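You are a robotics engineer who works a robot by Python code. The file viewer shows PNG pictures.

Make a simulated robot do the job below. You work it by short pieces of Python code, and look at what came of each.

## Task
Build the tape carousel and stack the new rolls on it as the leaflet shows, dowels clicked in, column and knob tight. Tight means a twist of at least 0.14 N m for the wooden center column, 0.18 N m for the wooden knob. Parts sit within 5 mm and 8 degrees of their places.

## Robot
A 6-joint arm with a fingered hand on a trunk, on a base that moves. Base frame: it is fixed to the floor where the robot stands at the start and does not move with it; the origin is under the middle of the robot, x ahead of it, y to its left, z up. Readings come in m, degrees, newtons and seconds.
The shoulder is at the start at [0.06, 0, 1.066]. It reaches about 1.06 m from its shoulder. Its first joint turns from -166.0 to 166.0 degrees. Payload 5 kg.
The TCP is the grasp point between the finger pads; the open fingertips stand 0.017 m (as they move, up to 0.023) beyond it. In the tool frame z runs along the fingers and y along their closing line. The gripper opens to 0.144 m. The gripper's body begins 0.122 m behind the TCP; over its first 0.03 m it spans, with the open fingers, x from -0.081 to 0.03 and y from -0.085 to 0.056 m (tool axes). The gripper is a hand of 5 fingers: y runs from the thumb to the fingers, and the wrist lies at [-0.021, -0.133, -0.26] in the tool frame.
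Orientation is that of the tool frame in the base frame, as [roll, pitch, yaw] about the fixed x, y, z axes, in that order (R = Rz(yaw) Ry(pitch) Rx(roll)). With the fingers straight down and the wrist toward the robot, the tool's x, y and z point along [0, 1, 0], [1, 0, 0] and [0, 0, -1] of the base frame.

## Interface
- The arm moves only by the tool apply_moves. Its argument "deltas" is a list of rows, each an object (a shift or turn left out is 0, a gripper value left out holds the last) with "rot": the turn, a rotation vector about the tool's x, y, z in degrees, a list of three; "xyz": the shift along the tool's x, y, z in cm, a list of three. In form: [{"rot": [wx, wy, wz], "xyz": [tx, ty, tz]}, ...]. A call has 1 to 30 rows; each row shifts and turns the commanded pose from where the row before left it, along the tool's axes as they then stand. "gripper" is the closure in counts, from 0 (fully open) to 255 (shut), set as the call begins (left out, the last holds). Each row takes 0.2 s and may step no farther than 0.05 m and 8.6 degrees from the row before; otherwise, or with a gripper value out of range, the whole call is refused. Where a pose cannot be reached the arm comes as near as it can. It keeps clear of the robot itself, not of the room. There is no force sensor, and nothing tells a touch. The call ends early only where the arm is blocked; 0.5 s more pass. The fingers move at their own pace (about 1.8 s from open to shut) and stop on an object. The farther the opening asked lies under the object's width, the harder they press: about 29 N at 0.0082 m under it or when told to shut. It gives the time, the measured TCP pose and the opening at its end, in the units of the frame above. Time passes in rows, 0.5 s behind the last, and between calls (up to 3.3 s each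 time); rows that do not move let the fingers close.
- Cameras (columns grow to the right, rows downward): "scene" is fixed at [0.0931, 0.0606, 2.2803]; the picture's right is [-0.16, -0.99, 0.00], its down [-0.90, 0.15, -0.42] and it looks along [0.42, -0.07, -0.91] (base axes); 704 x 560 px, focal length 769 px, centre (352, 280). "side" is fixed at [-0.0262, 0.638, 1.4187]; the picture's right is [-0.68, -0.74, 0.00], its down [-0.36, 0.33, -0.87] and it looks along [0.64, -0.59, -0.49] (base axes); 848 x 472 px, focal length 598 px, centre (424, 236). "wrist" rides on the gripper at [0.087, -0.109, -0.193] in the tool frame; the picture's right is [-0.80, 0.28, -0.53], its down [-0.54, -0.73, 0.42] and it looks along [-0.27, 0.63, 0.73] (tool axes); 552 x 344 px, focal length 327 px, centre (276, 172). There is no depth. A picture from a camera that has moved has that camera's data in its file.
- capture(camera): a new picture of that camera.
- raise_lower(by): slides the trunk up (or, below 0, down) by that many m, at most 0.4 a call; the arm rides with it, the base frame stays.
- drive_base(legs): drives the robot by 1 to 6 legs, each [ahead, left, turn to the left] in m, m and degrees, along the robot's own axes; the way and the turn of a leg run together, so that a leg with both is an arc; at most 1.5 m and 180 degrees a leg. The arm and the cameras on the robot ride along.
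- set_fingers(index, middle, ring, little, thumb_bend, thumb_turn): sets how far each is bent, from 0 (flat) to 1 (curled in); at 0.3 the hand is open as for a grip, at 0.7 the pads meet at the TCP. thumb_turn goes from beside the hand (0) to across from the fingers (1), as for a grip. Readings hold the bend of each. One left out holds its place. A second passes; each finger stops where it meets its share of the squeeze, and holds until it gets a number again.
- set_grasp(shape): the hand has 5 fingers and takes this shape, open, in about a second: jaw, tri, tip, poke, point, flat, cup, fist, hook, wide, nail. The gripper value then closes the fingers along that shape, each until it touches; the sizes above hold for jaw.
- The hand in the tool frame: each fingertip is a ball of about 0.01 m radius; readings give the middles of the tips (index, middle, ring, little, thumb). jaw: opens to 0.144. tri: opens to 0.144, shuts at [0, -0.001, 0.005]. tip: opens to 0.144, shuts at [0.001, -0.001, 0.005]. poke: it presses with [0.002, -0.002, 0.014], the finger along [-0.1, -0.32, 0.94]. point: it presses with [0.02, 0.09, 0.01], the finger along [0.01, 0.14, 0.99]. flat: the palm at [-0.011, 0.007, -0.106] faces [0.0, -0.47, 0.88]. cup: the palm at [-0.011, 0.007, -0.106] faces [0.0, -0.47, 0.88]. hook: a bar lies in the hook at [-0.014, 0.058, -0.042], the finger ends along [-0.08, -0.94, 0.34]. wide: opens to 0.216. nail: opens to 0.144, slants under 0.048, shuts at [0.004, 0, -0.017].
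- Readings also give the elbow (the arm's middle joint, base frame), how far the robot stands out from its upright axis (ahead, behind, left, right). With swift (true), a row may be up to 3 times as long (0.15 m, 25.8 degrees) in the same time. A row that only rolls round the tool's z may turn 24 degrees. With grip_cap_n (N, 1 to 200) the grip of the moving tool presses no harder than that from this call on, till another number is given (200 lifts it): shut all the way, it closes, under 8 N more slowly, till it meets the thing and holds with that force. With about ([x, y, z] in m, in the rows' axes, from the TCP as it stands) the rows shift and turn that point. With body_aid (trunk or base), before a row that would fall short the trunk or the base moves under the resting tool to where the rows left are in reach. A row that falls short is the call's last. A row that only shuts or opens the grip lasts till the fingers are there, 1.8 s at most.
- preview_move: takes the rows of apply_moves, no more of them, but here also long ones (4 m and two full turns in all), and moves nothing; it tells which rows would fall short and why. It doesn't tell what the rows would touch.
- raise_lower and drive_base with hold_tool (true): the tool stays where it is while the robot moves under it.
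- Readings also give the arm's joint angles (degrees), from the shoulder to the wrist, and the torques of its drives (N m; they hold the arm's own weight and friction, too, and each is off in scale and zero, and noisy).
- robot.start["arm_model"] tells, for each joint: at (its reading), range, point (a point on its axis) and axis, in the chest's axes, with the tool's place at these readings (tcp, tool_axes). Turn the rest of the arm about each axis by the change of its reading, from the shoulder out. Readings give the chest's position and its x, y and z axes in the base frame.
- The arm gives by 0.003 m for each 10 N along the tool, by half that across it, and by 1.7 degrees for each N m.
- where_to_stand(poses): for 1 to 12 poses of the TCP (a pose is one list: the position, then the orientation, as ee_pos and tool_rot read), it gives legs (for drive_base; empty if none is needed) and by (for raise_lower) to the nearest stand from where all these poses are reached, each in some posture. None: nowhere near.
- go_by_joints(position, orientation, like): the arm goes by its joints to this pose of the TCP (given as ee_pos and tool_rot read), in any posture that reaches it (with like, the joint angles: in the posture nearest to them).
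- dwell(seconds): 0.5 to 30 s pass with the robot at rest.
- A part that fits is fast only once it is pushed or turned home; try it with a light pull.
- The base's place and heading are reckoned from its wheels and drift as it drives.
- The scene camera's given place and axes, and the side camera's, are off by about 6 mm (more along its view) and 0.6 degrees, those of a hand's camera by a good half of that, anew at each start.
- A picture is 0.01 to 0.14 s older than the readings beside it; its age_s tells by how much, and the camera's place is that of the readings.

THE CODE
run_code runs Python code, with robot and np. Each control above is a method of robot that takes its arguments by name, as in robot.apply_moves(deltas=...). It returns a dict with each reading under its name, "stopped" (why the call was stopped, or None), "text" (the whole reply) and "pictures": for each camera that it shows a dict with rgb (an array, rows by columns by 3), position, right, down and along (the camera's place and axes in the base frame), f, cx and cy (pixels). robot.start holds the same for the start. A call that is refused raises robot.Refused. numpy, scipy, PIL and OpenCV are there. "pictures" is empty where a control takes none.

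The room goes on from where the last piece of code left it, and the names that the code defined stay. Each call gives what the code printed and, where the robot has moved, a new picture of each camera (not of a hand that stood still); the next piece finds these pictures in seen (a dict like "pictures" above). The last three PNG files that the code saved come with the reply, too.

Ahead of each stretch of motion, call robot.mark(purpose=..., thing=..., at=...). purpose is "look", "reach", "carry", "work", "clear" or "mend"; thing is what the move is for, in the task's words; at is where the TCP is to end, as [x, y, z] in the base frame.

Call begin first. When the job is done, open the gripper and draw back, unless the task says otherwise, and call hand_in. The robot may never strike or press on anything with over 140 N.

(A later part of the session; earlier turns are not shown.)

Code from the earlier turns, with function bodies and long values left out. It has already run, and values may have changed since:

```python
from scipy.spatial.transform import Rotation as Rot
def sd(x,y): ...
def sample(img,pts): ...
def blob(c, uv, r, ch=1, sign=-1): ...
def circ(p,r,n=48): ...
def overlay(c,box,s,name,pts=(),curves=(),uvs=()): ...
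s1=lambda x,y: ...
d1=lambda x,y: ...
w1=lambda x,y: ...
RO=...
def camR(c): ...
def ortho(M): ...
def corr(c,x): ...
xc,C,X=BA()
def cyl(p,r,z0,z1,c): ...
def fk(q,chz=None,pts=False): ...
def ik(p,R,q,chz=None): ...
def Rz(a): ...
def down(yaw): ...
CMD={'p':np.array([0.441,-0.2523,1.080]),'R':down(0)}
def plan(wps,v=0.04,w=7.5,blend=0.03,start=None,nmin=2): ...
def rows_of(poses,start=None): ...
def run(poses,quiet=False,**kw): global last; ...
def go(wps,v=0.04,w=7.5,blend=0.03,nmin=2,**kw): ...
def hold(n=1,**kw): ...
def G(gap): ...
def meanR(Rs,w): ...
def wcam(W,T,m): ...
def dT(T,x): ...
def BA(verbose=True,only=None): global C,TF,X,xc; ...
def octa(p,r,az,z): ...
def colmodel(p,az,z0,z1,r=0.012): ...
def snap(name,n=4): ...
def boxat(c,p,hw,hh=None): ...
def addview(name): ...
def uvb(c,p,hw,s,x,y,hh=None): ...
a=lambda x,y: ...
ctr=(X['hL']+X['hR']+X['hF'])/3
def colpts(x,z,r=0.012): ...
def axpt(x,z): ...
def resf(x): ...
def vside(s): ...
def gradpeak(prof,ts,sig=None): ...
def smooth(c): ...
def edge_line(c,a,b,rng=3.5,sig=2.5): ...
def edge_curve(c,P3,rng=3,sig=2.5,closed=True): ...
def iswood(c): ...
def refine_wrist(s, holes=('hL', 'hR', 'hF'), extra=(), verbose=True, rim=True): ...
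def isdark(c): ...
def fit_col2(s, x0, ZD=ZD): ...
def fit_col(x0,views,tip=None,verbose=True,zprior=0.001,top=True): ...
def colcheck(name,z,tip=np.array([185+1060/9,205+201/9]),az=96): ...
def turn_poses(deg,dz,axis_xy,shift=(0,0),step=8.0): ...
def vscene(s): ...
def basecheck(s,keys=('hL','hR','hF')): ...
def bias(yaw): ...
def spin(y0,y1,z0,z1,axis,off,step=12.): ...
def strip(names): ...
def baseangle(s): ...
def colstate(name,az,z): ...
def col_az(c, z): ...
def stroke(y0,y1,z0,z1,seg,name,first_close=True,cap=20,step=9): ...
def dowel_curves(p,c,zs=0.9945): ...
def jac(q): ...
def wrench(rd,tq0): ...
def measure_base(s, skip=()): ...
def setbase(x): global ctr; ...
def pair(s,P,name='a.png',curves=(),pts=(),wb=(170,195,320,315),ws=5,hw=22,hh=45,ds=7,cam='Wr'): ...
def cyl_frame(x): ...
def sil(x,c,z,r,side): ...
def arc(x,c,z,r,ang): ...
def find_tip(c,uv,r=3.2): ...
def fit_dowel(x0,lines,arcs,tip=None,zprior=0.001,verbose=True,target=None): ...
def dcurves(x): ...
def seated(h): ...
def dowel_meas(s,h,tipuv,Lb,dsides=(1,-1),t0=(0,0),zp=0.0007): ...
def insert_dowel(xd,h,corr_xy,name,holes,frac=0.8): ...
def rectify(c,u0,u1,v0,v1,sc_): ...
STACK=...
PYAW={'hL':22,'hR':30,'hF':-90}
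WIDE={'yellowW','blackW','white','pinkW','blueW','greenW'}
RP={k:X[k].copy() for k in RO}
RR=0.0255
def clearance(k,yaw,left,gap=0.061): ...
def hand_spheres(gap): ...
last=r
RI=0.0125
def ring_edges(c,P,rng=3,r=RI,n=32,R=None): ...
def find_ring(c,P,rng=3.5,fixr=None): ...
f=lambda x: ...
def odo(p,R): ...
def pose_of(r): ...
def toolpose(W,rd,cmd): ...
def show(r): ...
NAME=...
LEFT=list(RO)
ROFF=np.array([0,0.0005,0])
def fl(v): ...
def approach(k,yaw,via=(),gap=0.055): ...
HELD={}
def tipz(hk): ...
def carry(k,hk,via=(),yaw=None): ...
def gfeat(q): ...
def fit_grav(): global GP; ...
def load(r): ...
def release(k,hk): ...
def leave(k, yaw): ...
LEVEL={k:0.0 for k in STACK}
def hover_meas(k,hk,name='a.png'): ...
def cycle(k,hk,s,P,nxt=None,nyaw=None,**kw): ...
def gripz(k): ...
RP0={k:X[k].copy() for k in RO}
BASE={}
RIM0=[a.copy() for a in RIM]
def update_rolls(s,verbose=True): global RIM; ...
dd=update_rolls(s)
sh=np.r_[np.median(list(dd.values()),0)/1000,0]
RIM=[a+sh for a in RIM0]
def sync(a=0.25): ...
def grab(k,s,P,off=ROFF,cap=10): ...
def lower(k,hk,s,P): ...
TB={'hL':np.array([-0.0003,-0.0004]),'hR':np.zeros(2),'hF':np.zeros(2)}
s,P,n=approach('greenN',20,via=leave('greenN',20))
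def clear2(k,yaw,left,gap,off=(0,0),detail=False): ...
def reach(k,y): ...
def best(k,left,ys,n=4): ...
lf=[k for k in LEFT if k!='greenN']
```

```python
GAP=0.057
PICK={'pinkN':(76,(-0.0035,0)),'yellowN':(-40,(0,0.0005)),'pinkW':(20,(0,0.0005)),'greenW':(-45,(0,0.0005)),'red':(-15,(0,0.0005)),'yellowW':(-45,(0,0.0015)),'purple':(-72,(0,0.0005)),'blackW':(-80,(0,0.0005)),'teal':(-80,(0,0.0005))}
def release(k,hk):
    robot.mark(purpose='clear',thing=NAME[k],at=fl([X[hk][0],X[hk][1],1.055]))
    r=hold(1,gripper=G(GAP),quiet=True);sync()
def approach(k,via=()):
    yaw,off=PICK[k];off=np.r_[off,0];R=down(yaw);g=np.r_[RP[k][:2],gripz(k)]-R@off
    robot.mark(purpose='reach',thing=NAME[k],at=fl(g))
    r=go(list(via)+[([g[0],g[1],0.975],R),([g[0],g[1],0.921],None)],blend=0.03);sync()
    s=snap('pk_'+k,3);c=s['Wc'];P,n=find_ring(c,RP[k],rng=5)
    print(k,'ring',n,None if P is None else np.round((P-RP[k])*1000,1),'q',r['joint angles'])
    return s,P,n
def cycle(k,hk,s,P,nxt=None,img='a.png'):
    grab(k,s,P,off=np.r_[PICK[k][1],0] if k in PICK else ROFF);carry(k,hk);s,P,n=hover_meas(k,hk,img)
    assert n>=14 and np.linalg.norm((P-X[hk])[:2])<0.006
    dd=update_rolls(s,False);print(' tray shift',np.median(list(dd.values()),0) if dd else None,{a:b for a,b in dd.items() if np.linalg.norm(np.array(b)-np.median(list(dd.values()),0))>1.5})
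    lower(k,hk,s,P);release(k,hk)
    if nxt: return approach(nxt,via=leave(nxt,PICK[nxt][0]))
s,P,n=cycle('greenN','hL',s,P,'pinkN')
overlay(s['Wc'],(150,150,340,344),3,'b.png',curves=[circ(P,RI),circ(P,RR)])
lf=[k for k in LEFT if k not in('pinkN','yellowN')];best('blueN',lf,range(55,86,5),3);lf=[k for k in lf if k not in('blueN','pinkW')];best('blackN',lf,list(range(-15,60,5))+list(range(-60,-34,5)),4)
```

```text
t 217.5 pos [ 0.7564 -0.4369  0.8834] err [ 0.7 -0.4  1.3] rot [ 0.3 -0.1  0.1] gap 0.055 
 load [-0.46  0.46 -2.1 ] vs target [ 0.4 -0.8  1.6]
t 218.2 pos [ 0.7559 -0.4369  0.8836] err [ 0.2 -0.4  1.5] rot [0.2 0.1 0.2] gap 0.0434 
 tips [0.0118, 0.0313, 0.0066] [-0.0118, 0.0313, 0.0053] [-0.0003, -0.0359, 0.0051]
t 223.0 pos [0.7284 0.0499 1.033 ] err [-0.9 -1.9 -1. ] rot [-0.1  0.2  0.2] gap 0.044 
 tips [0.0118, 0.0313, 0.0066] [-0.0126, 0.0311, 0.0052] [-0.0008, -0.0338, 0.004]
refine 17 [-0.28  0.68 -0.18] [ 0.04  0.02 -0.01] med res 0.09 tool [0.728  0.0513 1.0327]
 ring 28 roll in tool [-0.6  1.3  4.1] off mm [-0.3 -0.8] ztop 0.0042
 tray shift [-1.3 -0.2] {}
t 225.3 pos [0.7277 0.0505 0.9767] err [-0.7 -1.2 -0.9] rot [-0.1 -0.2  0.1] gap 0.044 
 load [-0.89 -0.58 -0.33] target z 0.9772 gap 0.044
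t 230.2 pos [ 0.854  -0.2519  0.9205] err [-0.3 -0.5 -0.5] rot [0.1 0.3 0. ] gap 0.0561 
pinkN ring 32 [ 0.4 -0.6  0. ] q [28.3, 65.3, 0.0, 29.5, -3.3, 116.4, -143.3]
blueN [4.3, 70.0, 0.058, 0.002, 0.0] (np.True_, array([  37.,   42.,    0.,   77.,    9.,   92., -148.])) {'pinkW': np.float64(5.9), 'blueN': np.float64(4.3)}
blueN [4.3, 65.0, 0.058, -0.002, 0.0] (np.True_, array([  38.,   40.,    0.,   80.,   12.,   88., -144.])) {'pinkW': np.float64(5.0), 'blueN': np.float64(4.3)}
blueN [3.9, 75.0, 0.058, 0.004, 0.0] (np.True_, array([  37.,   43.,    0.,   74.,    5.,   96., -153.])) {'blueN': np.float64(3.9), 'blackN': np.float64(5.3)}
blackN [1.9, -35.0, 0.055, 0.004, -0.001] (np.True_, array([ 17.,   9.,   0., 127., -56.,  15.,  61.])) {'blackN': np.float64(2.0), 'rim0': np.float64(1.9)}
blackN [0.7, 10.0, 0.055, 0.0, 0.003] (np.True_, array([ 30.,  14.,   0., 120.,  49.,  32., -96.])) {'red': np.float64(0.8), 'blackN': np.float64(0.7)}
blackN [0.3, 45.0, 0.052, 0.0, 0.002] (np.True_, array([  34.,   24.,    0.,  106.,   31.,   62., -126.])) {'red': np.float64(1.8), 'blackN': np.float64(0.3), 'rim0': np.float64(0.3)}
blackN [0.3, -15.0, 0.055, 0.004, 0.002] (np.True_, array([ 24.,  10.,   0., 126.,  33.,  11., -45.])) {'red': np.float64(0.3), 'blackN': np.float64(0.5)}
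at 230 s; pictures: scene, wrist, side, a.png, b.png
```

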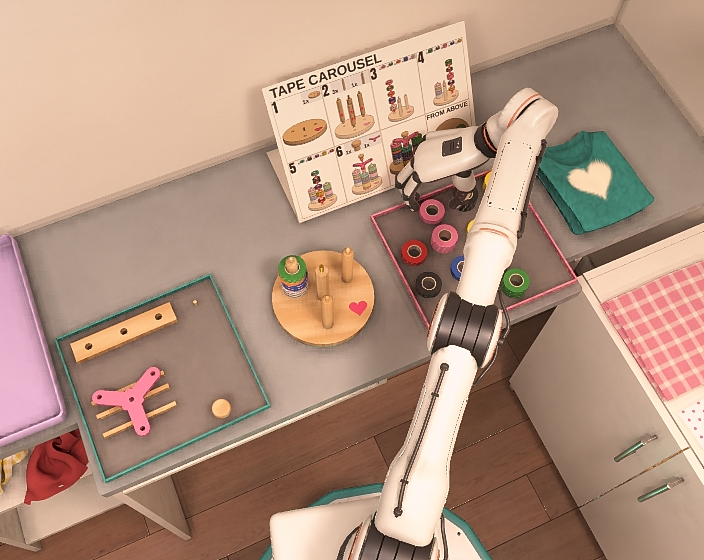

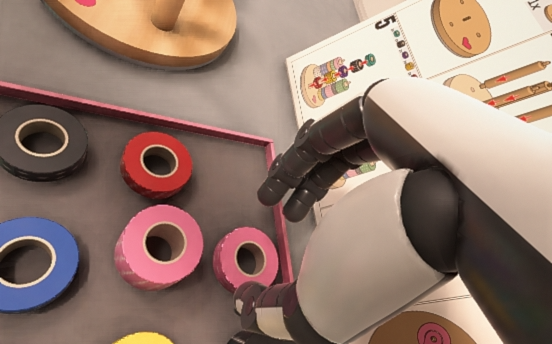

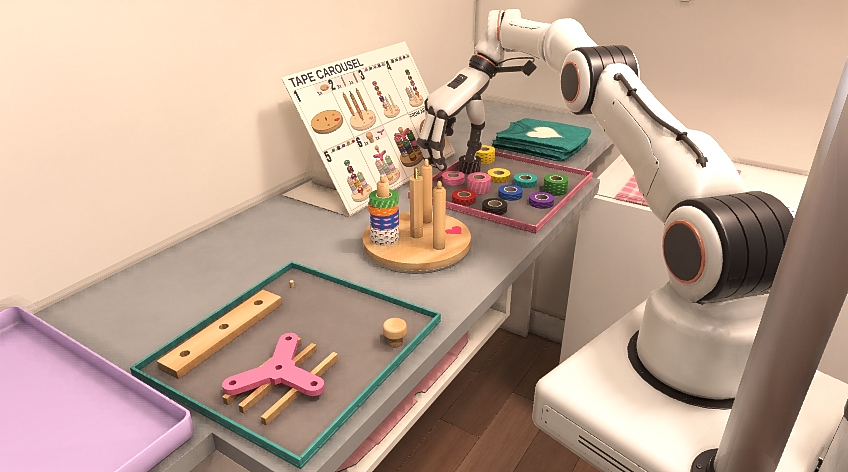

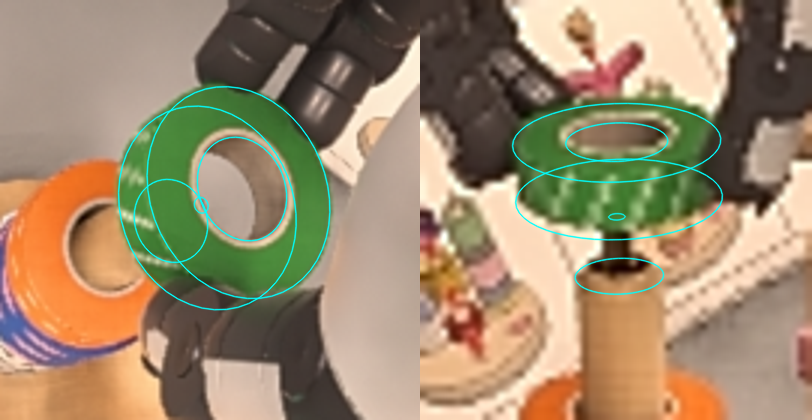

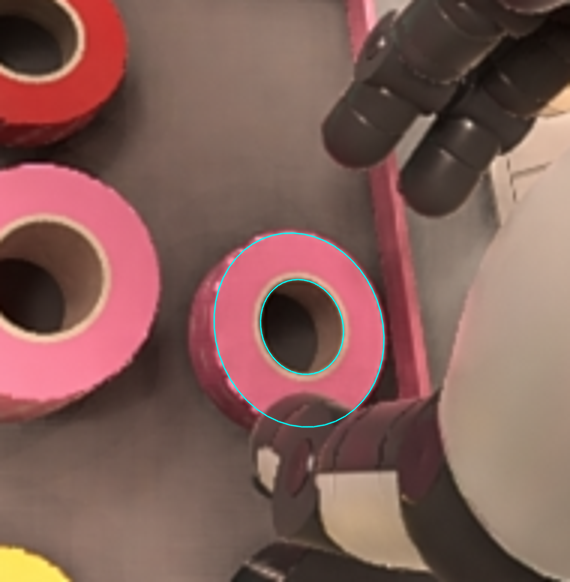

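```python
def gripz(k): return 0.892 if k in WIDE else 0.8822
PICK['blueN']=(68,(0,0.0005));PICK['blackN']=(-28,(0.003,-0.0003))
s,P,n=cycle('pinkN','hL',s,P,'yellowN')
overlay(s['Wc'],(150,150,340,344),3,'b.png',curves=[circ(P,RI),circ(P,RR)])
```

```text
t 231.7 pos [ 0.8536 -0.252   0.8818] err [-1.1 -0.3 -0.8] rot [-0.  -0.2 -0.1] gap 0.0562 
 load [ 0.17  0.26 -1.61] vs target [-0.9 -0.3 -0.4]
t 232.4 pos [ 0.8537 -0.2517  0.8821] err [-1.  -0.  -0.5] rot [-0.1 -0.1 -0.1] gap 0.0434 
 tips [0.0127, 0.0302, 0.0057] [-0.0128, 0.0319, 0.0061] [0.0004, -0.0349, 0.0047]
t 235.9 pos [0.7283 0.0511 1.0311] err [-1.  -0.7 -1.1] rot [-0.4 -0.1 -0.1] gap 0.041 
 tips [0.0115, 0.0268, 0.0058] [-0.012, 0.0313, 0.006] [-0.0001, -0.0343, 0.0048]
refine 13 [-0.01 -0.08  0.03] [-0.01 -0.    0.  ] med res 0.17 tool [0.7277 0.0515 1.031 ]
 ring 24 roll in tool [-4.3 -2.   2.4] off mm [-2.2 -5.3] ztop 0.0024
 tray shift [-1.2 -0.2] {}
t 238.2 pos [0.728  0.0573 0.9889] err [-2.2  0.9 -1.8] rot [-0.3 -0.1  0. ] gap 0.0406 
 load [ 0.3   0.61 -1.19] target z 0.9904 gap 0.0406
t 243.8 pos [ 0.7976 -0.3398  0.9203] err [ 0.2 -0.  -0.7] rot [0.1 0.1 0. ] gap 0.0567 
yellowN ring 32 [ 0.5 -0.4  0. ] q [25.8, 25.2, 0.0, 97.4, -28.8, 26.3, 25.3]
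at 244 s; pictures: scene, wrist, side, a.png, b.png
```

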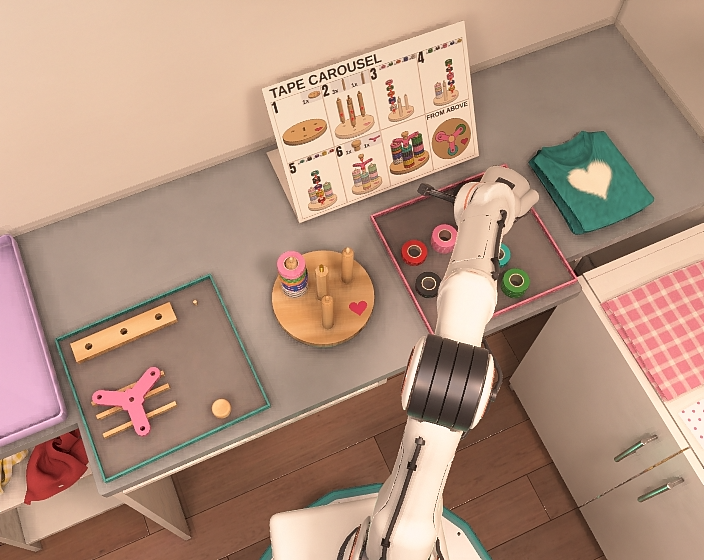

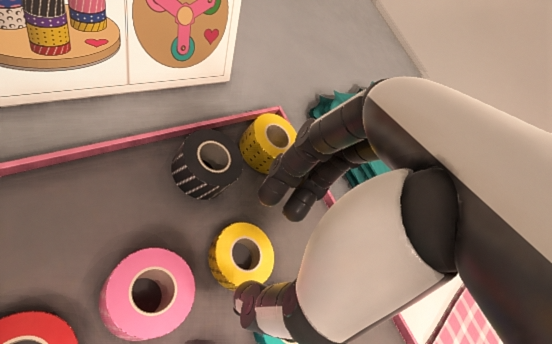

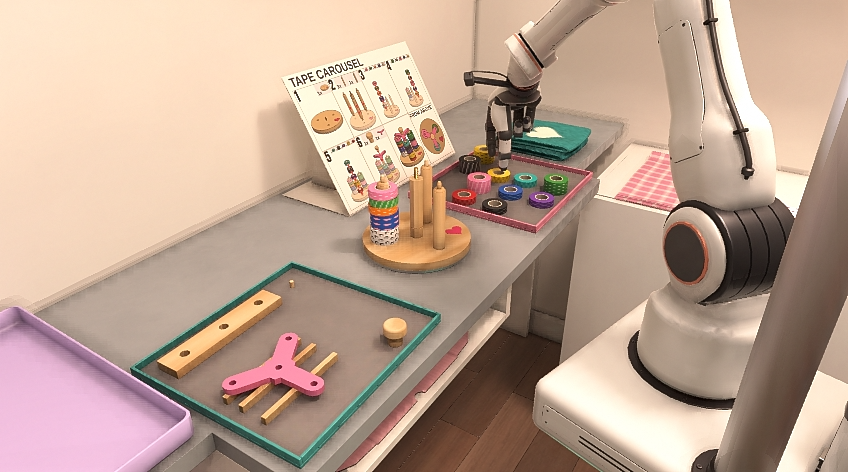

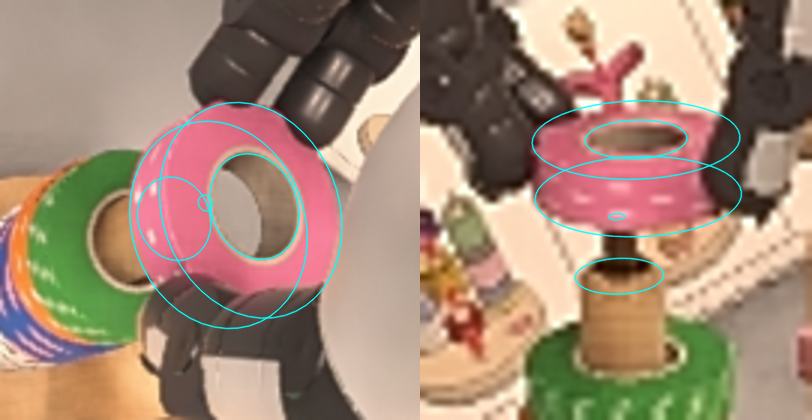

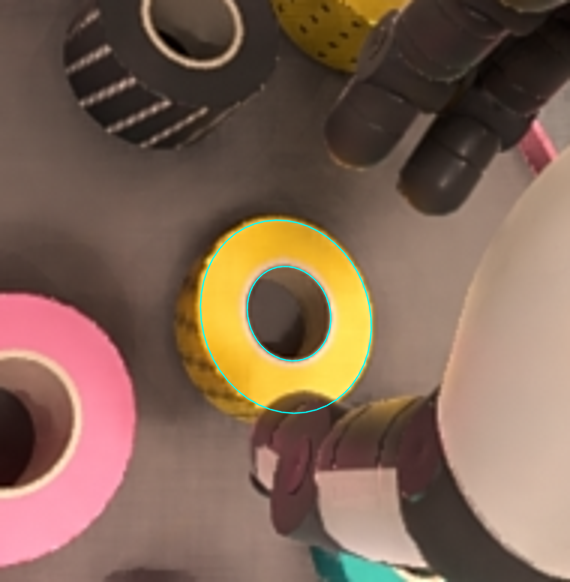

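```python
s,P,n=cycle('yellowN','hR',s,P,'blueN')
overlay(s['Wc'],(150,150,340,344),3,'b.png',curves=[circ(P,RI),circ(P,RR)])
```

```text
t 245.0 pos [ 0.7975 -0.3405  0.882 ] err [-0.2 -0.4 -0.5] rot [0.1 0.1 0. ] gap 0.0568 
 load [ 0.58 -0.66 -1.77] vs target [-0.2 -0.5 -0.2]
t 245.7 pos [ 0.7975 -0.3402  0.8824] err [-0.2 -0.1 -0.1] rot [0.1 0.1 0. ] gap 0.0427 
 tips [0.0133, 0.0324, 0.006] [-0.0116, 0.0311, 0.007] [-0.0001, -0.0351, 0.0055]
t 249.8 pos [ 0.7296 -0.0519  1.032 ] err [ 0.4  0.5 -0.5] rot [ 0.3 -0.3  0. ] gap 0.0424 
 tips [0.0116, 0.0316, 0.0057] [-0.0117, 0.031, 0.0049] [-0.0006, -0.0348, 0.0041]
refine 45 [-0.45  0.63  0.58] [0.05 0.02 0.  ] med res 0.07 tool [ 0.7288 -0.0508  1.0321]
 ring 30 roll in tool [-1.1 -0.5  2.7] off mm [-0.8  0.2] ztop 0.0027
 tray shift [-1.1 -0.3] {}
t 252.7 pos [ 0.7299 -0.0503  0.9093] err [0.1 1.3 0.2] rot [ 0.2 -0.2  0. ] gap 0.0424 
 load [-0.55 -0.23  0.19] target z 0.909 gap 0.0424
t 257.8 pos [ 0.7198 -0.2894  0.9221] err [ 1.4 -0.7  1.1] rot [-0.   0.  -0.4] gap 0.0559 
blueN ring 32 [ 0.7 -0.5  0. ] q [37.6, 38.2, 0.0, 76.7, 7.9, 94.3, -145.3]
at 258 s; pictures: scene, wrist, side, a.png, b.png
```

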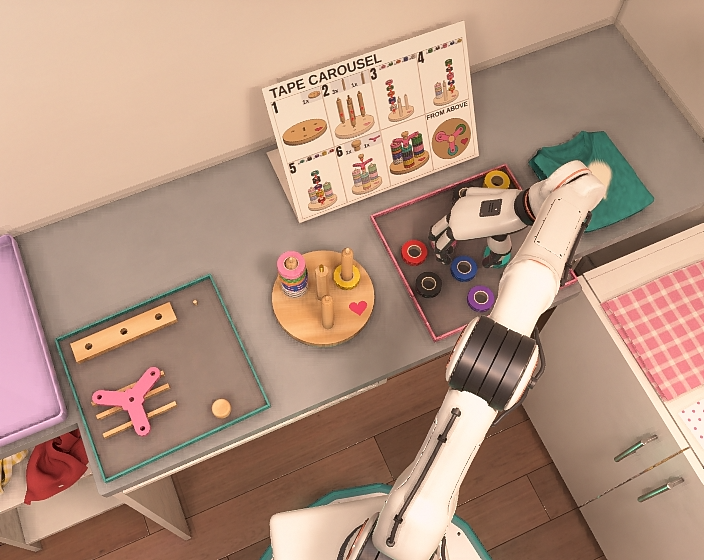

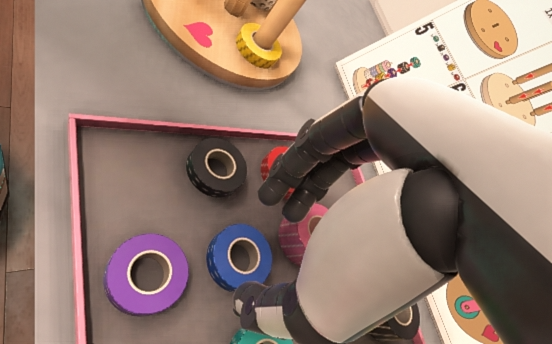

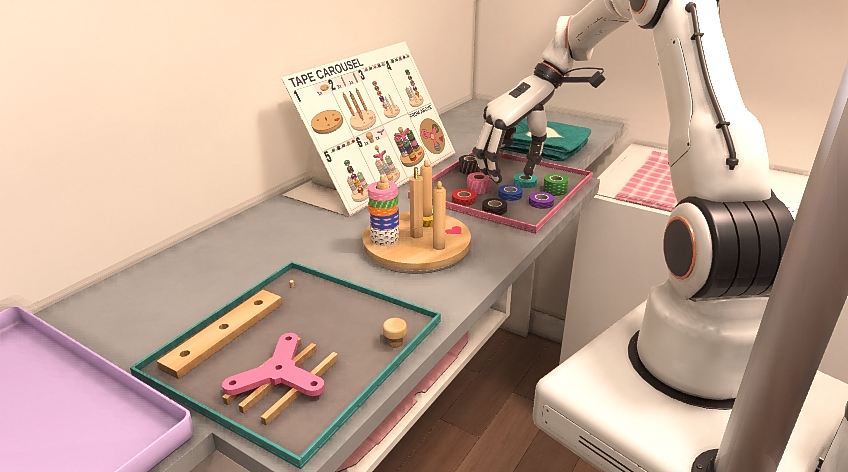

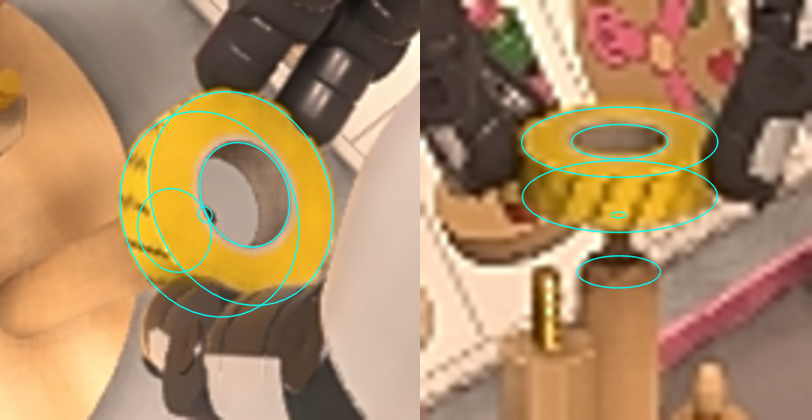

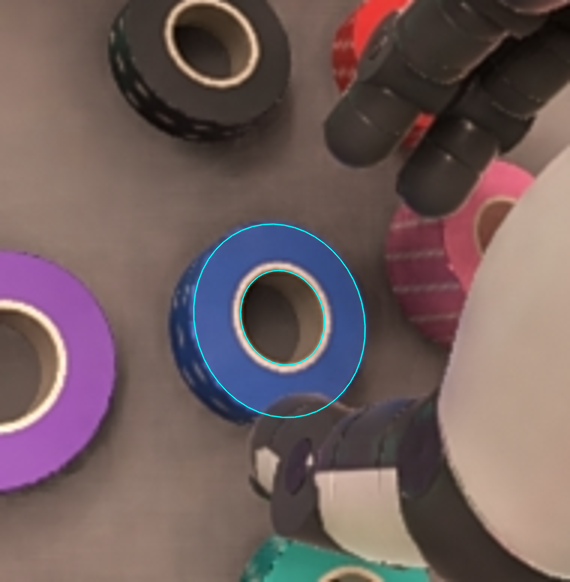

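```python
s,P,n=cycle('blueN','hR',s,P,'pinkW')
assert n>=20 and np.linalg.norm((P-RP['pinkW'])[:2])<0.003
s,P,n=cycle('pinkW','hR',s,P,'blackN',img='c.png')
overlay(s['Wc'],(150,150,340,344),3,'b.png',curves=[circ(P,RI),circ(P,RR)])
```

```text
t 259.0 pos [ 0.7175 -0.2886  0.8837] err [-0.8  0.3  1.5] rot [-0.   0.  -0.3] gap 0.056 
 load [ 0.83  0.66 -2.39] vs target [-1.2  0.4  1.5]
t 259.7 pos [ 0.7179 -0.2881  0.8841] err [-0.4  0.8  1.9] rot [-0.1  0.  -0.3] gap 0.0407 
 tips [0.0126, 0.0311, 0.0062] [-0.0117, 0.0311, 0.0056] [0.0007, -0.0361, 0.0052]
t 262.8 pos [ 0.7294 -0.0519  1.0341] err [ 0.2  0.5 -0.1] rot [-0.2  0.2  0. ] gap 0.0425 
 tips [0.0126, 0.0311, 0.0062] [-0.0125, 0.0318, 0.0042] [0.0003, -0.0344, 0.0039]
refine 45 [-0.55  0.28 -0.53] [0.01 0.03 0.01] med res 0.09 tool [ 0.7281 -0.0516  1.0334]
 ring 27 roll in tool [-1.1  1.5  4.4] off mm [0.2 0.4] ztop 0.0044
 tray shift [-1.1  -0.35] {}
t 265.6 pos [ 0.7274 -0.0515  0.9165] err [-1.   0.8 -1.3] rot [-0.1  0.1  0.1] gap 0.0429 
 load [-0.52  0.15 -0.39] target z 0.9174 gap 0.0429
t 270.2 pos [ 0.787  -0.2625  0.9218] err [-0.3  0.5  0.8] rot [ 0.3  0.1 -0.2] gap 0.0565 
pinkW ring 32 [-0.6 -0.1  0. ] q [31.5, 27.7, 0.0, 93.5, 30.9, 50.0, -93.2]
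t 271.5 pos [ 0.7874 -0.2635  0.8914] err [ 0.3 -0.2 -0.6] rot [ 0.2  0.1 -0.2] gap 0.0565 
 load [ 0.58 -0.01 -0.34] vs target [ 0.4 -0.5 -0.6]
t 272.6 pos [ 0.7875 -0.2635  0.8917] err [ 0.4 -0.2 -0.3] rot [ 0.1  0.  -0.2] gap 0.0429 
 tips [0.0131, 0.0303, 0.0048] [-0.0121, 0.0309, 0.005] [0.0001, -0.0338, 0.004]
t 276.3 pos [ 0.7312 -0.0527  1.0418] err [ 1.9 -0.3 -0.5] rot [-0.2 -0.1 -0.2] gap 0.042 
 tips [0.0131, 0.0295, 0.0063] [-0.0127, 0.0301, 0.0048] [-0.0012, -0.034, 0.0042]
refine 55 [-0.59  1.03  0.32] [0.05 0.02 0.  ] med res 0.08 tool [ 0.73   -0.0515  1.042 ]
 ring 29 roll in tool [-0.4 -0.2 -2.5] off mm [0.3 0.3] ztop -0.0025
 tray shift [-1.1  -0.35] {}
t 278.9 pos [ 0.7283 -0.0529  0.9388] err [-1.3 -0.7 -1.7] rot [-0.1 -0.1 -0.2] gap 0.042 
 load [-0.77 -0.73  0.05] target z 0.9405 gap 0.042
t 283.7 pos [ 0.693  -0.2131  0.9201] err [-0.8  1.  -0.9] rot [ 0.1 -0.   0.1] gap 0.0567 
blackN ring 32 [-0.3 -0.1  0. ] q [20.1, 4.7, 0.0, 125.3, -22.8, 16.1, 20.4]
at 284 s; pictures: scene, wrist, side, a.png, c.png, b.png
```

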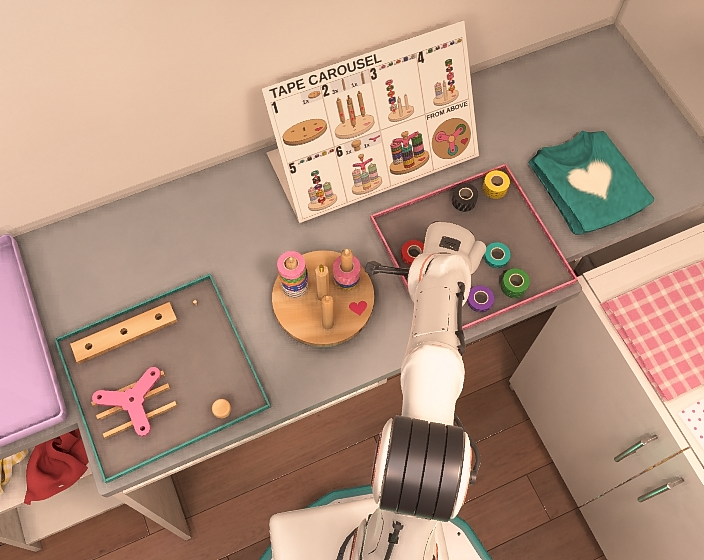

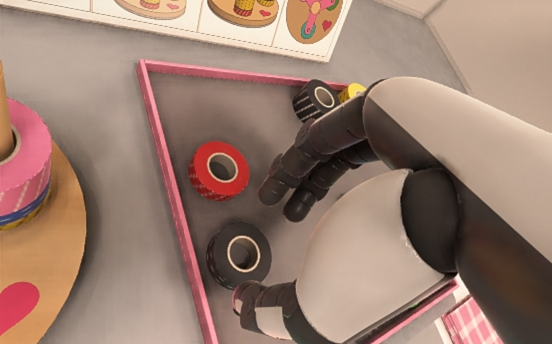

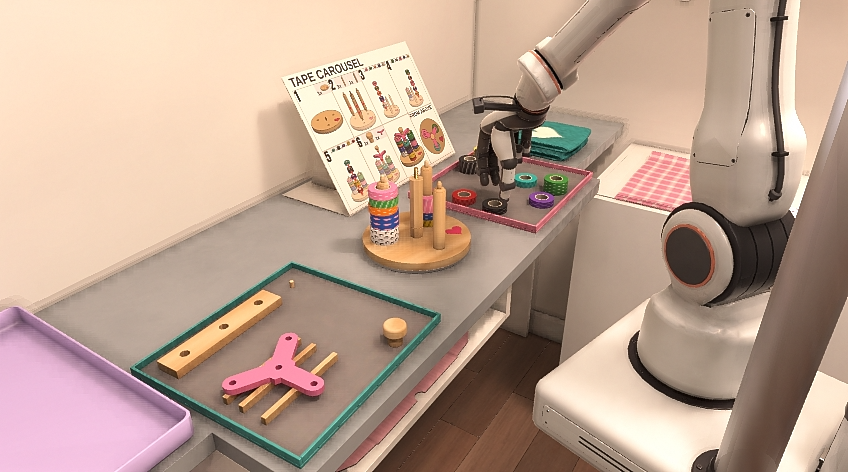

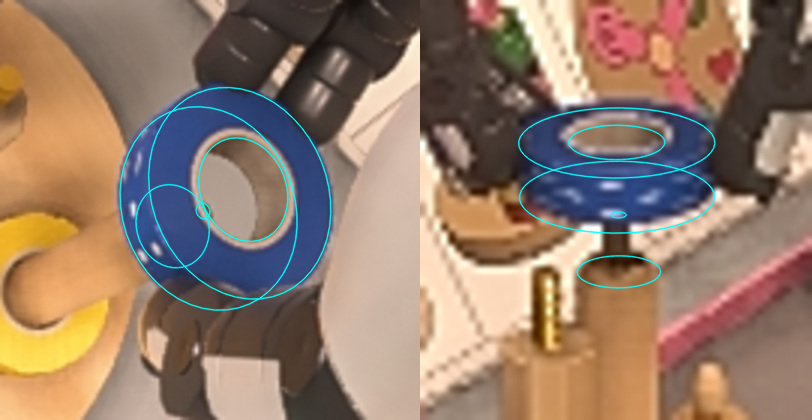

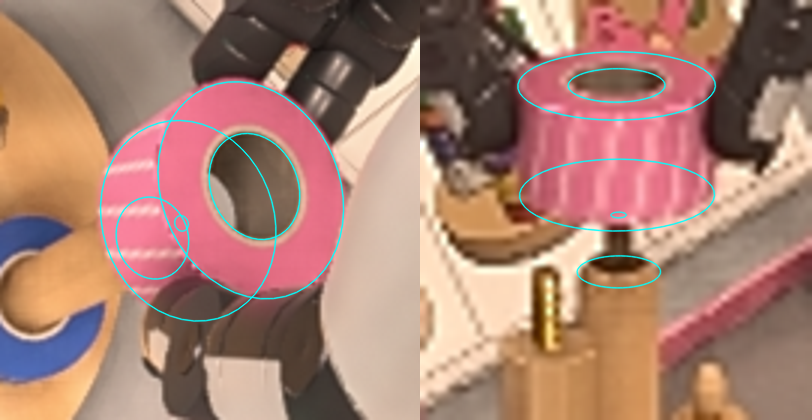

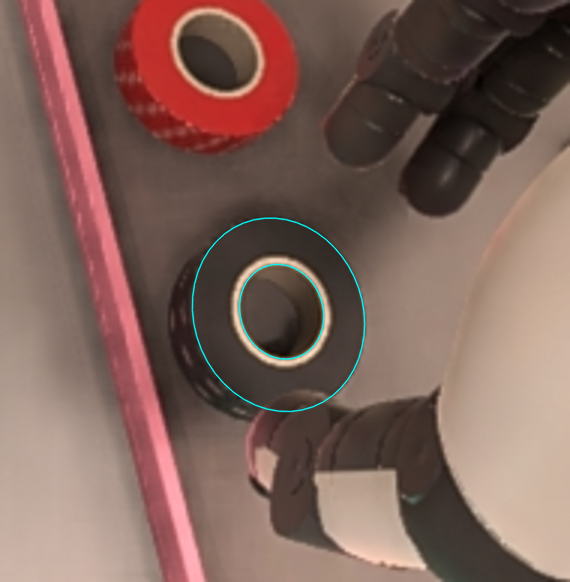

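```python
PICK['greenW']=(55,(0,0.0005));PICK['red']=(-20,(0,0.0005))
s,P,n=cycle('blackN','hR',s,P,'greenW')
assert n>=20 and np.linalg.norm((P-RP['greenW'])[:2])<0.003
s,P,n=cycle('greenW','hR',s,P,'red',img='c.png')
```

```text
t 285.1 pos [ 0.6941 -0.2151  0.8828] err [ 0.2 -0.6  0.3] rot [0.1 0.1 0.3] gap 0.0569 
 load [-0.74  0.86 -1.32] vs target [ 0.5 -0.9  0.6]
t 285.8 pos [ 0.694  -0.2147  0.8832] err [ 0.1 -0.2  0.7] rot [0.1 0.1 0.3] gap 0.0431 
 tips [0.0132, 0.0318, 0.0059] [-0.0132, 0.0302, 0.0054] [0.0003, -0.037, 0.0046]
t 289.2 pos [ 0.7288 -0.0523  1.0341] err [-0.5  0.1  0.7] rot [-0.1  0.1  0. ] gap 0.0404 
 tips [0.0133, 0.0315, 0.0062] [-0.0131, 0.025, 0.0055] [-0.0005, -0.0333, 0.004]
refine 37 [-0.62  1.2  -0.43] [0.03 0.03 0.  ] med res 0.09 tool [ 0.7284 -0.0511  1.0334]
 ring 30 roll in tool [ 3.4 -1.1  3.6] off mm [-4.   3.5] ztop 0.0036
 tray shift [-1.05 -0.35] {}
t 291.2 pos [ 0.7341 -0.0566  0.9605] err [ 1.4 -1.5 -1.1] rot [-0.   0.2  0. ] gap 0.0405 
 load [-0.57 -0.62  0.73] target z 0.9616 gap 0.0405
t 296.8 pos [ 0.668  -0.381   0.9222] err [ 0.5 -0.   1.2] rot [ 0.3 -0.1 -0.1] gap 0.0584 
greenW ring 32 [ 1.2 -0.4  0. ] q [48.1, 37.6, 0.0, 77.7, 9.7, 92.4, -143.1]
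t 298.0 pos [ 0.6688 -0.3817  0.8909] err [ 0.7 -0.7 -0.9] rot [ 0.2 -0.1 -0.1] gap 0.0581 
 load [-1.23 -0.64 -0.56] vs target [ 0.8 -0.5 -1.1]
t 299.1 pos [ 0.6684 -0.3817  0.8906] err [ 0.3 -0.7 -1.2] rot [ 0.2 -0.1 -0.1] gap 0.0453 
 tips [0.0119, 0.0313, 0.0055] [-0.0114, 0.0322, 0.0049] [-0.0005, -0.0336, 0.0045]
t 303.4 pos [ 0.7301 -0.0523  1.0396] err [ 0.8  0.1 -2. ] rot [-0.1  0.2 -0.1] gap 0.0435 
 tips [0.0119, 0.0313, 0.0055] [-0.0117, 0.0309, 0.0049] [0.001, -0.034, 0.0035]
refine 36 [-0.07  0.97  0.54] [ 0.05  0.   -0.01] med res 0.11 tool [ 0.7296 -0.0513  1.0403]
 ring 27 roll in tool [ 0.4  0.3 -3.2] off mm [-0.1  1.4] ztop -0.0032
 tray shift [-1.1 -0.3] {}
t 305.3 pos [ 0.7297 -0.0512  0.984 ] err [ 0.1  2.  -1.1] rot [ 0.   0.2 -0.1] gap 0.0432 
 load [ 0.02 -0.38  0.54] target z 0.9848 gap 0.0432
t 309.7 pos [ 0.7697 -0.1963  0.9205] err [ 0.8  0.7 -0.5] rot [ 0.2 -0.1  0.2] gap 0.0553 
red ring 32 [ 0.8 -0.4  0. ] q [17.4, 14.2, 0.0, 113.3, -9.5, 17.8, 2.4]
at 310 s; pictures: scene, wrist, side, a.png, c.png
```

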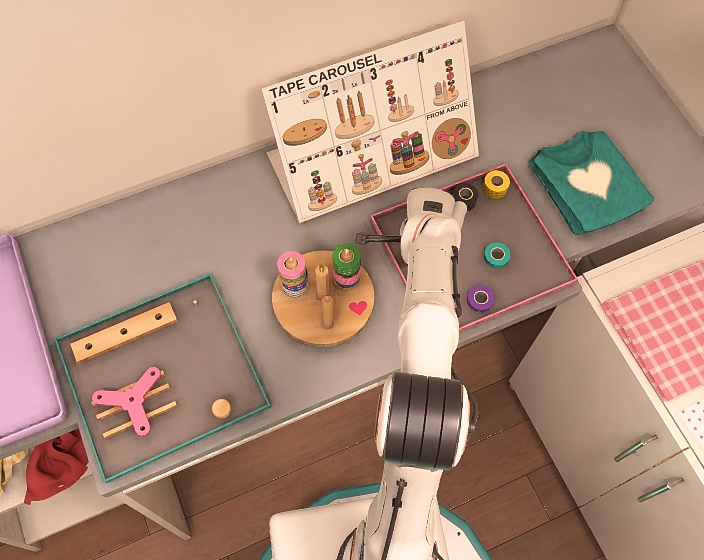

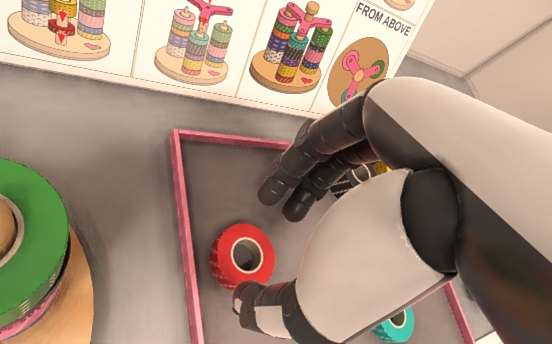

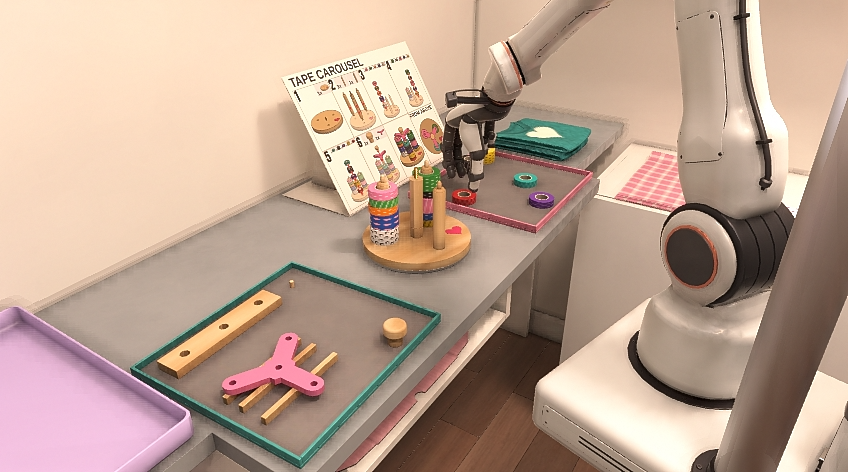

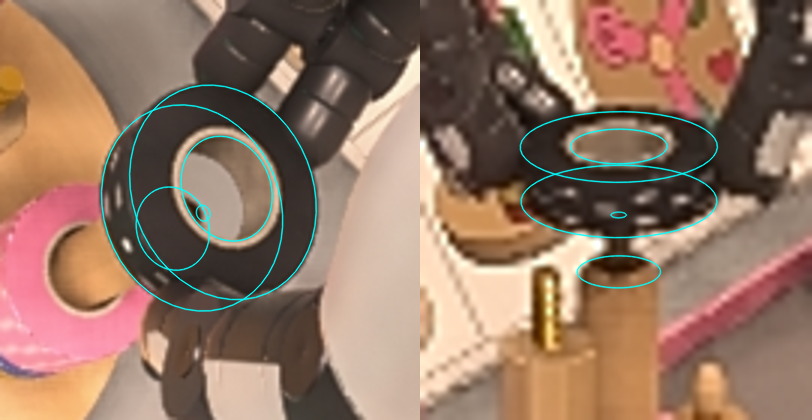

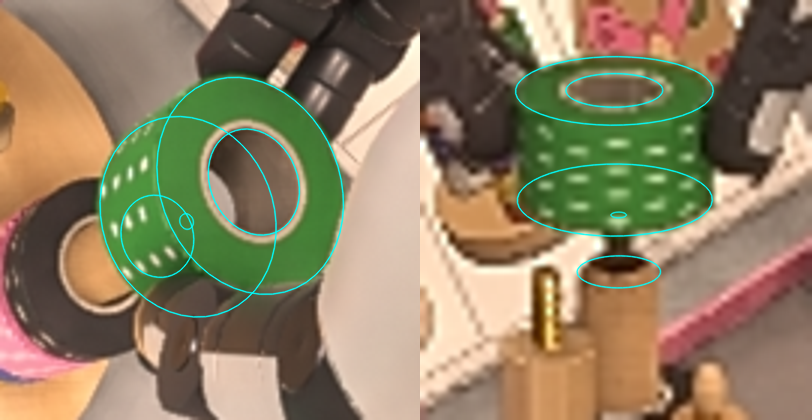

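```python
PYAW['hF']=-85
s,P,n=cycle('red','hF',s,P,'yellowW')
overlay(s['Wc'],(150,150,340,344),3,'b.png',curves=[circ(P,RI),circ(P,RR)])
```

```text
t 311.1 pos [ 0.7699 -0.199   0.8822] err [ 0.7 -1.5 -0.2] rot [ 0.2 -0.1  0.2] gap 0.0559 
 load [ 1.7   0.32 -5.  ] vs target [ 0.6 -1.8  0. ]
t 311.8 pos [ 0.7697 -0.1985  0.8826] err [ 0.5 -1.   0.2] rot [0.1 0.1 0.2] gap 0.0417 
 tips [0.013, 0.0315, 0.0057] [-0.0119, 0.0306, 0.0058] [-0.0001, -0.0373, 0.0051]
t 315.2 pos [0.6394 0.0001 1.031 ] err [-0.3 -0.2 -1.8] rot [-0.2 -0.1 -0.1] gap 0.041 
 tips [0.0115, 0.0303, 0.0049] [-0.0137, 0.0289, 0.0053] [-0.0016, -0.0355, 0.0055]
refine 41 [-1.19  0.33  0.21] [0.02 0.03 0.01] med res 0.08 tool [0.6381 0.0005 1.031 ]
 ring 23 roll in tool [ 1.1 -1.6  3. ] off mm [-0.7  2.5] ztop 0.003
 tray shift [-1.1 -0.3] {}
t 317.9 pos [ 0.6398 -0.0022  0.9077] err [ 0.4 -0.1 -1.8] rot [0.  0.  0.1] gap 0.0407 
 load [-0.15  0.97  1.84] target z 0.909 gap 0.0407
t 324.5 pos [ 0.8957 -0.3978  0.9206] err [-0.1 -0.2 -0.4] rot [-0.3 -0.3 -0.1] gap 0.0553 
yellowW ring 32 [0.7 0.6 0. ] q [25.6, 43.2, 0.0, 68.6, -31.2, 39.8, 23.0]
at 325 s; pictures: scene, wrist, side, a.png, b.png
```

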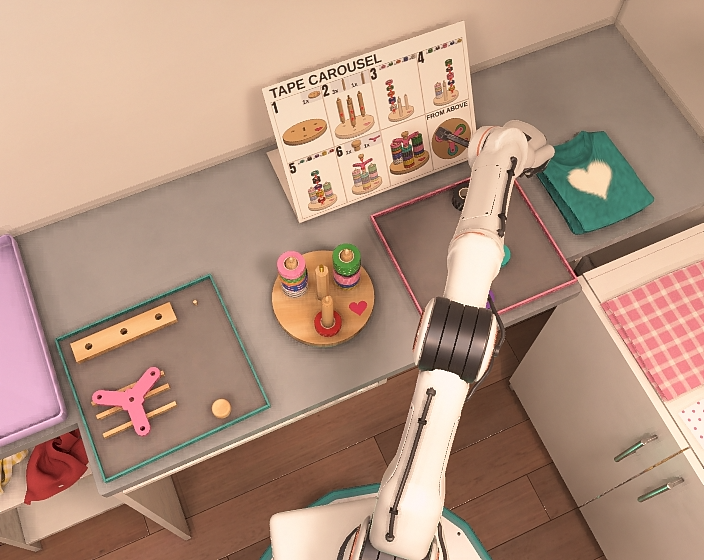

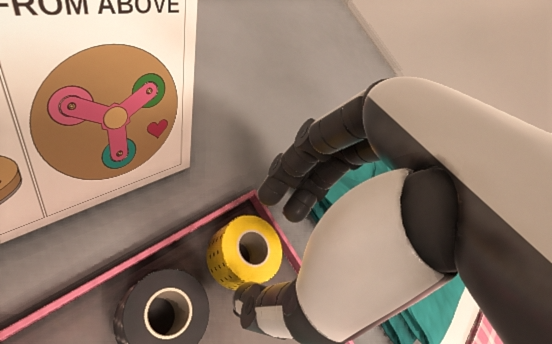

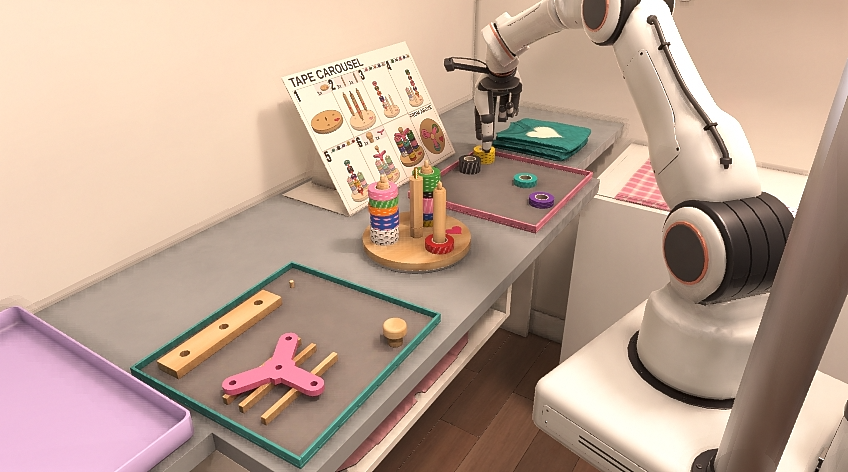

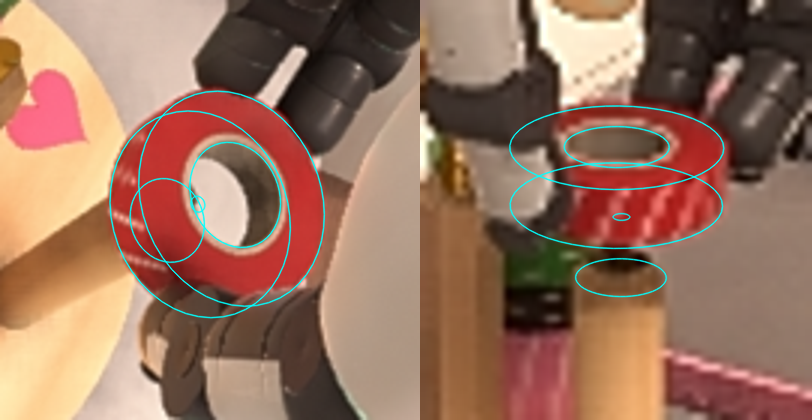

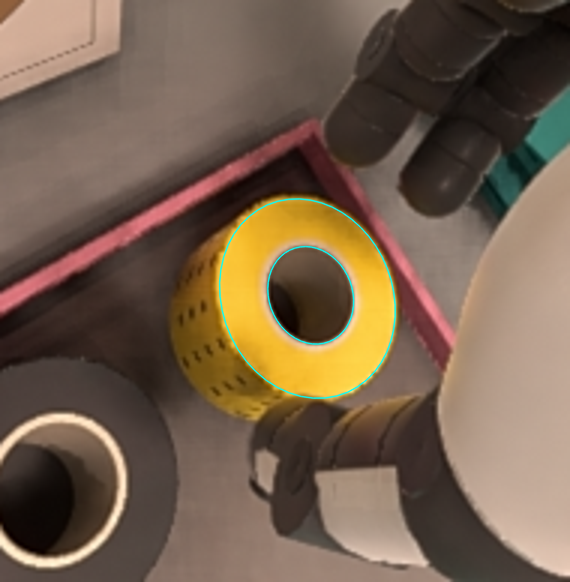

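```python
def gripz(k): return 0.8925 if k in WIDE else 0.8828
s,P,n=cycle('yellowW','hF',s,P,'purple')
assert n>=20 and np.linalg.norm((P-RP['purple'])[:2])<0.003
s,P,n=cycle('purple','hF',s,P,'blackW',img='c.png')
```

```text
t 325.8 pos [ 0.8963 -0.3978  0.8936] err [-0.1 -0.5  0.9] rot [-0.2 -0.2 -0.1] gap 0.0553 
 load [ 0.86  0.32 -0.76] vs target [ 0.2 -0.5  1.1]
t 327.3 pos [ 0.8965 -0.3977  0.8937] err [ 0.1 -0.4  1. ] rot [-0.2 -0.2 -0.1] gap 0.043 
 tips [0.0111, 0.0308, 0.0065] [-0.0129, 0.0324, 0.0058] [0.001, -0.0329, 0.0037]
t 332.2 pos [ 0.6406 -0.0006  1.044 ] err [ 0.9 -0.9 -0.3] rot [0.3 0.1 0.3] gap 0.0422 
 tips [0.0118, 0.0304, 0.0058] [-0.0129, 0.0324, 0.0058] [-0.0014, -0.0327, 0.0045]
refine 39 [-0.62  0.44  0.13] [0.04 0.03 0.01] med res 0.09 tool [0.64   0.0007 1.0443]
 ring 26 roll in tool [-1.8  1.5 -0.5] off mm [-1.4 -0.8] ztop -0.0005
 tray shift [-1.1  -0.35] {}
t 335.0 pos [0.6424 0.0006 0.928 ] err [ 1.  -0.6  0.5] rot [-0.1  0.1  0.1] gap 0.0419 
 load [-0.56  3.25 -1.09] target z 0.9275 gap 0.0419
t 340.8 pos [ 0.6483 -0.3053  0.9204] err [-0.7  0.7 -0.6] rot [-0.  -0.  -0.1] gap 0.0558 
purple ring 32 [-1.2  0.2  0. ] q [21.1, 8.5, 0.0, 120.6, -62.0, 43.0, 77.9]
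t 342.1 pos [ 0.6497 -0.307   0.8826] err [ 1.  -1.1 -0.4] rot [0. 0. 0.] gap 0.0558 
 load [-0.83  0.54  0.11] vs target [ 1.2 -1.1 -0.2]
t 343.4 pos [ 0.6495 -0.3069  0.8827] err [ 0.8 -1.  -0.3] rot [ 0.1  0.  -0.2] gap 0.0415 
 tips [0.0128, 0.0315, 0.0069] [-0.0137, 0.0302, 0.0059] [-0.0004, -0.034, 0.0038]
t 347.3 pos [ 0.6384 -0.0005  1.0347] err [-1.3 -0.8  1.8] rot [ 0.3 -0.1 -0.2] gap 0.0416 
 tips [0.0128, 0.0315, 0.0069] [-0.0119, 0.0292, 0.0061] [-0.0004, -0.034, 0.0038]
refine 38 [-1.89 -0.19  0.45] [-0.02  0.03 -0.  ] med res 0.08 tool [ 0.6371 -0.0008  1.0344]
 ring 21 roll in tool [ 0.9 -0.4  3.1] off mm [-1.8 -0. ] ztop 0.0031
 tray shift [-1.1 -0.3] {}
t 349.8 pos [ 0.6405 -0.0009  0.9446] err [ 0.7 -0.5 -1. ] rot [ 0.1 -0.1 -0.2] gap 0.0416 
 load [-0.29 -0.1   1.35] target z 0.9461 gap 0.0416
t 355.9 pos [ 0.8777 -0.3265  0.9213] err [-0.8  0.2  0.3] rot [-0.1 -0.   0.1] gap 0.0556 
blackW ring 32 [-1.6  0.7  0. ] q [14.6, 44.1, 0.0, 67.0, -58.9, 68.7, 64.9]
at 356 s; pictures: scene, wrist, side, a.png, c.png
```

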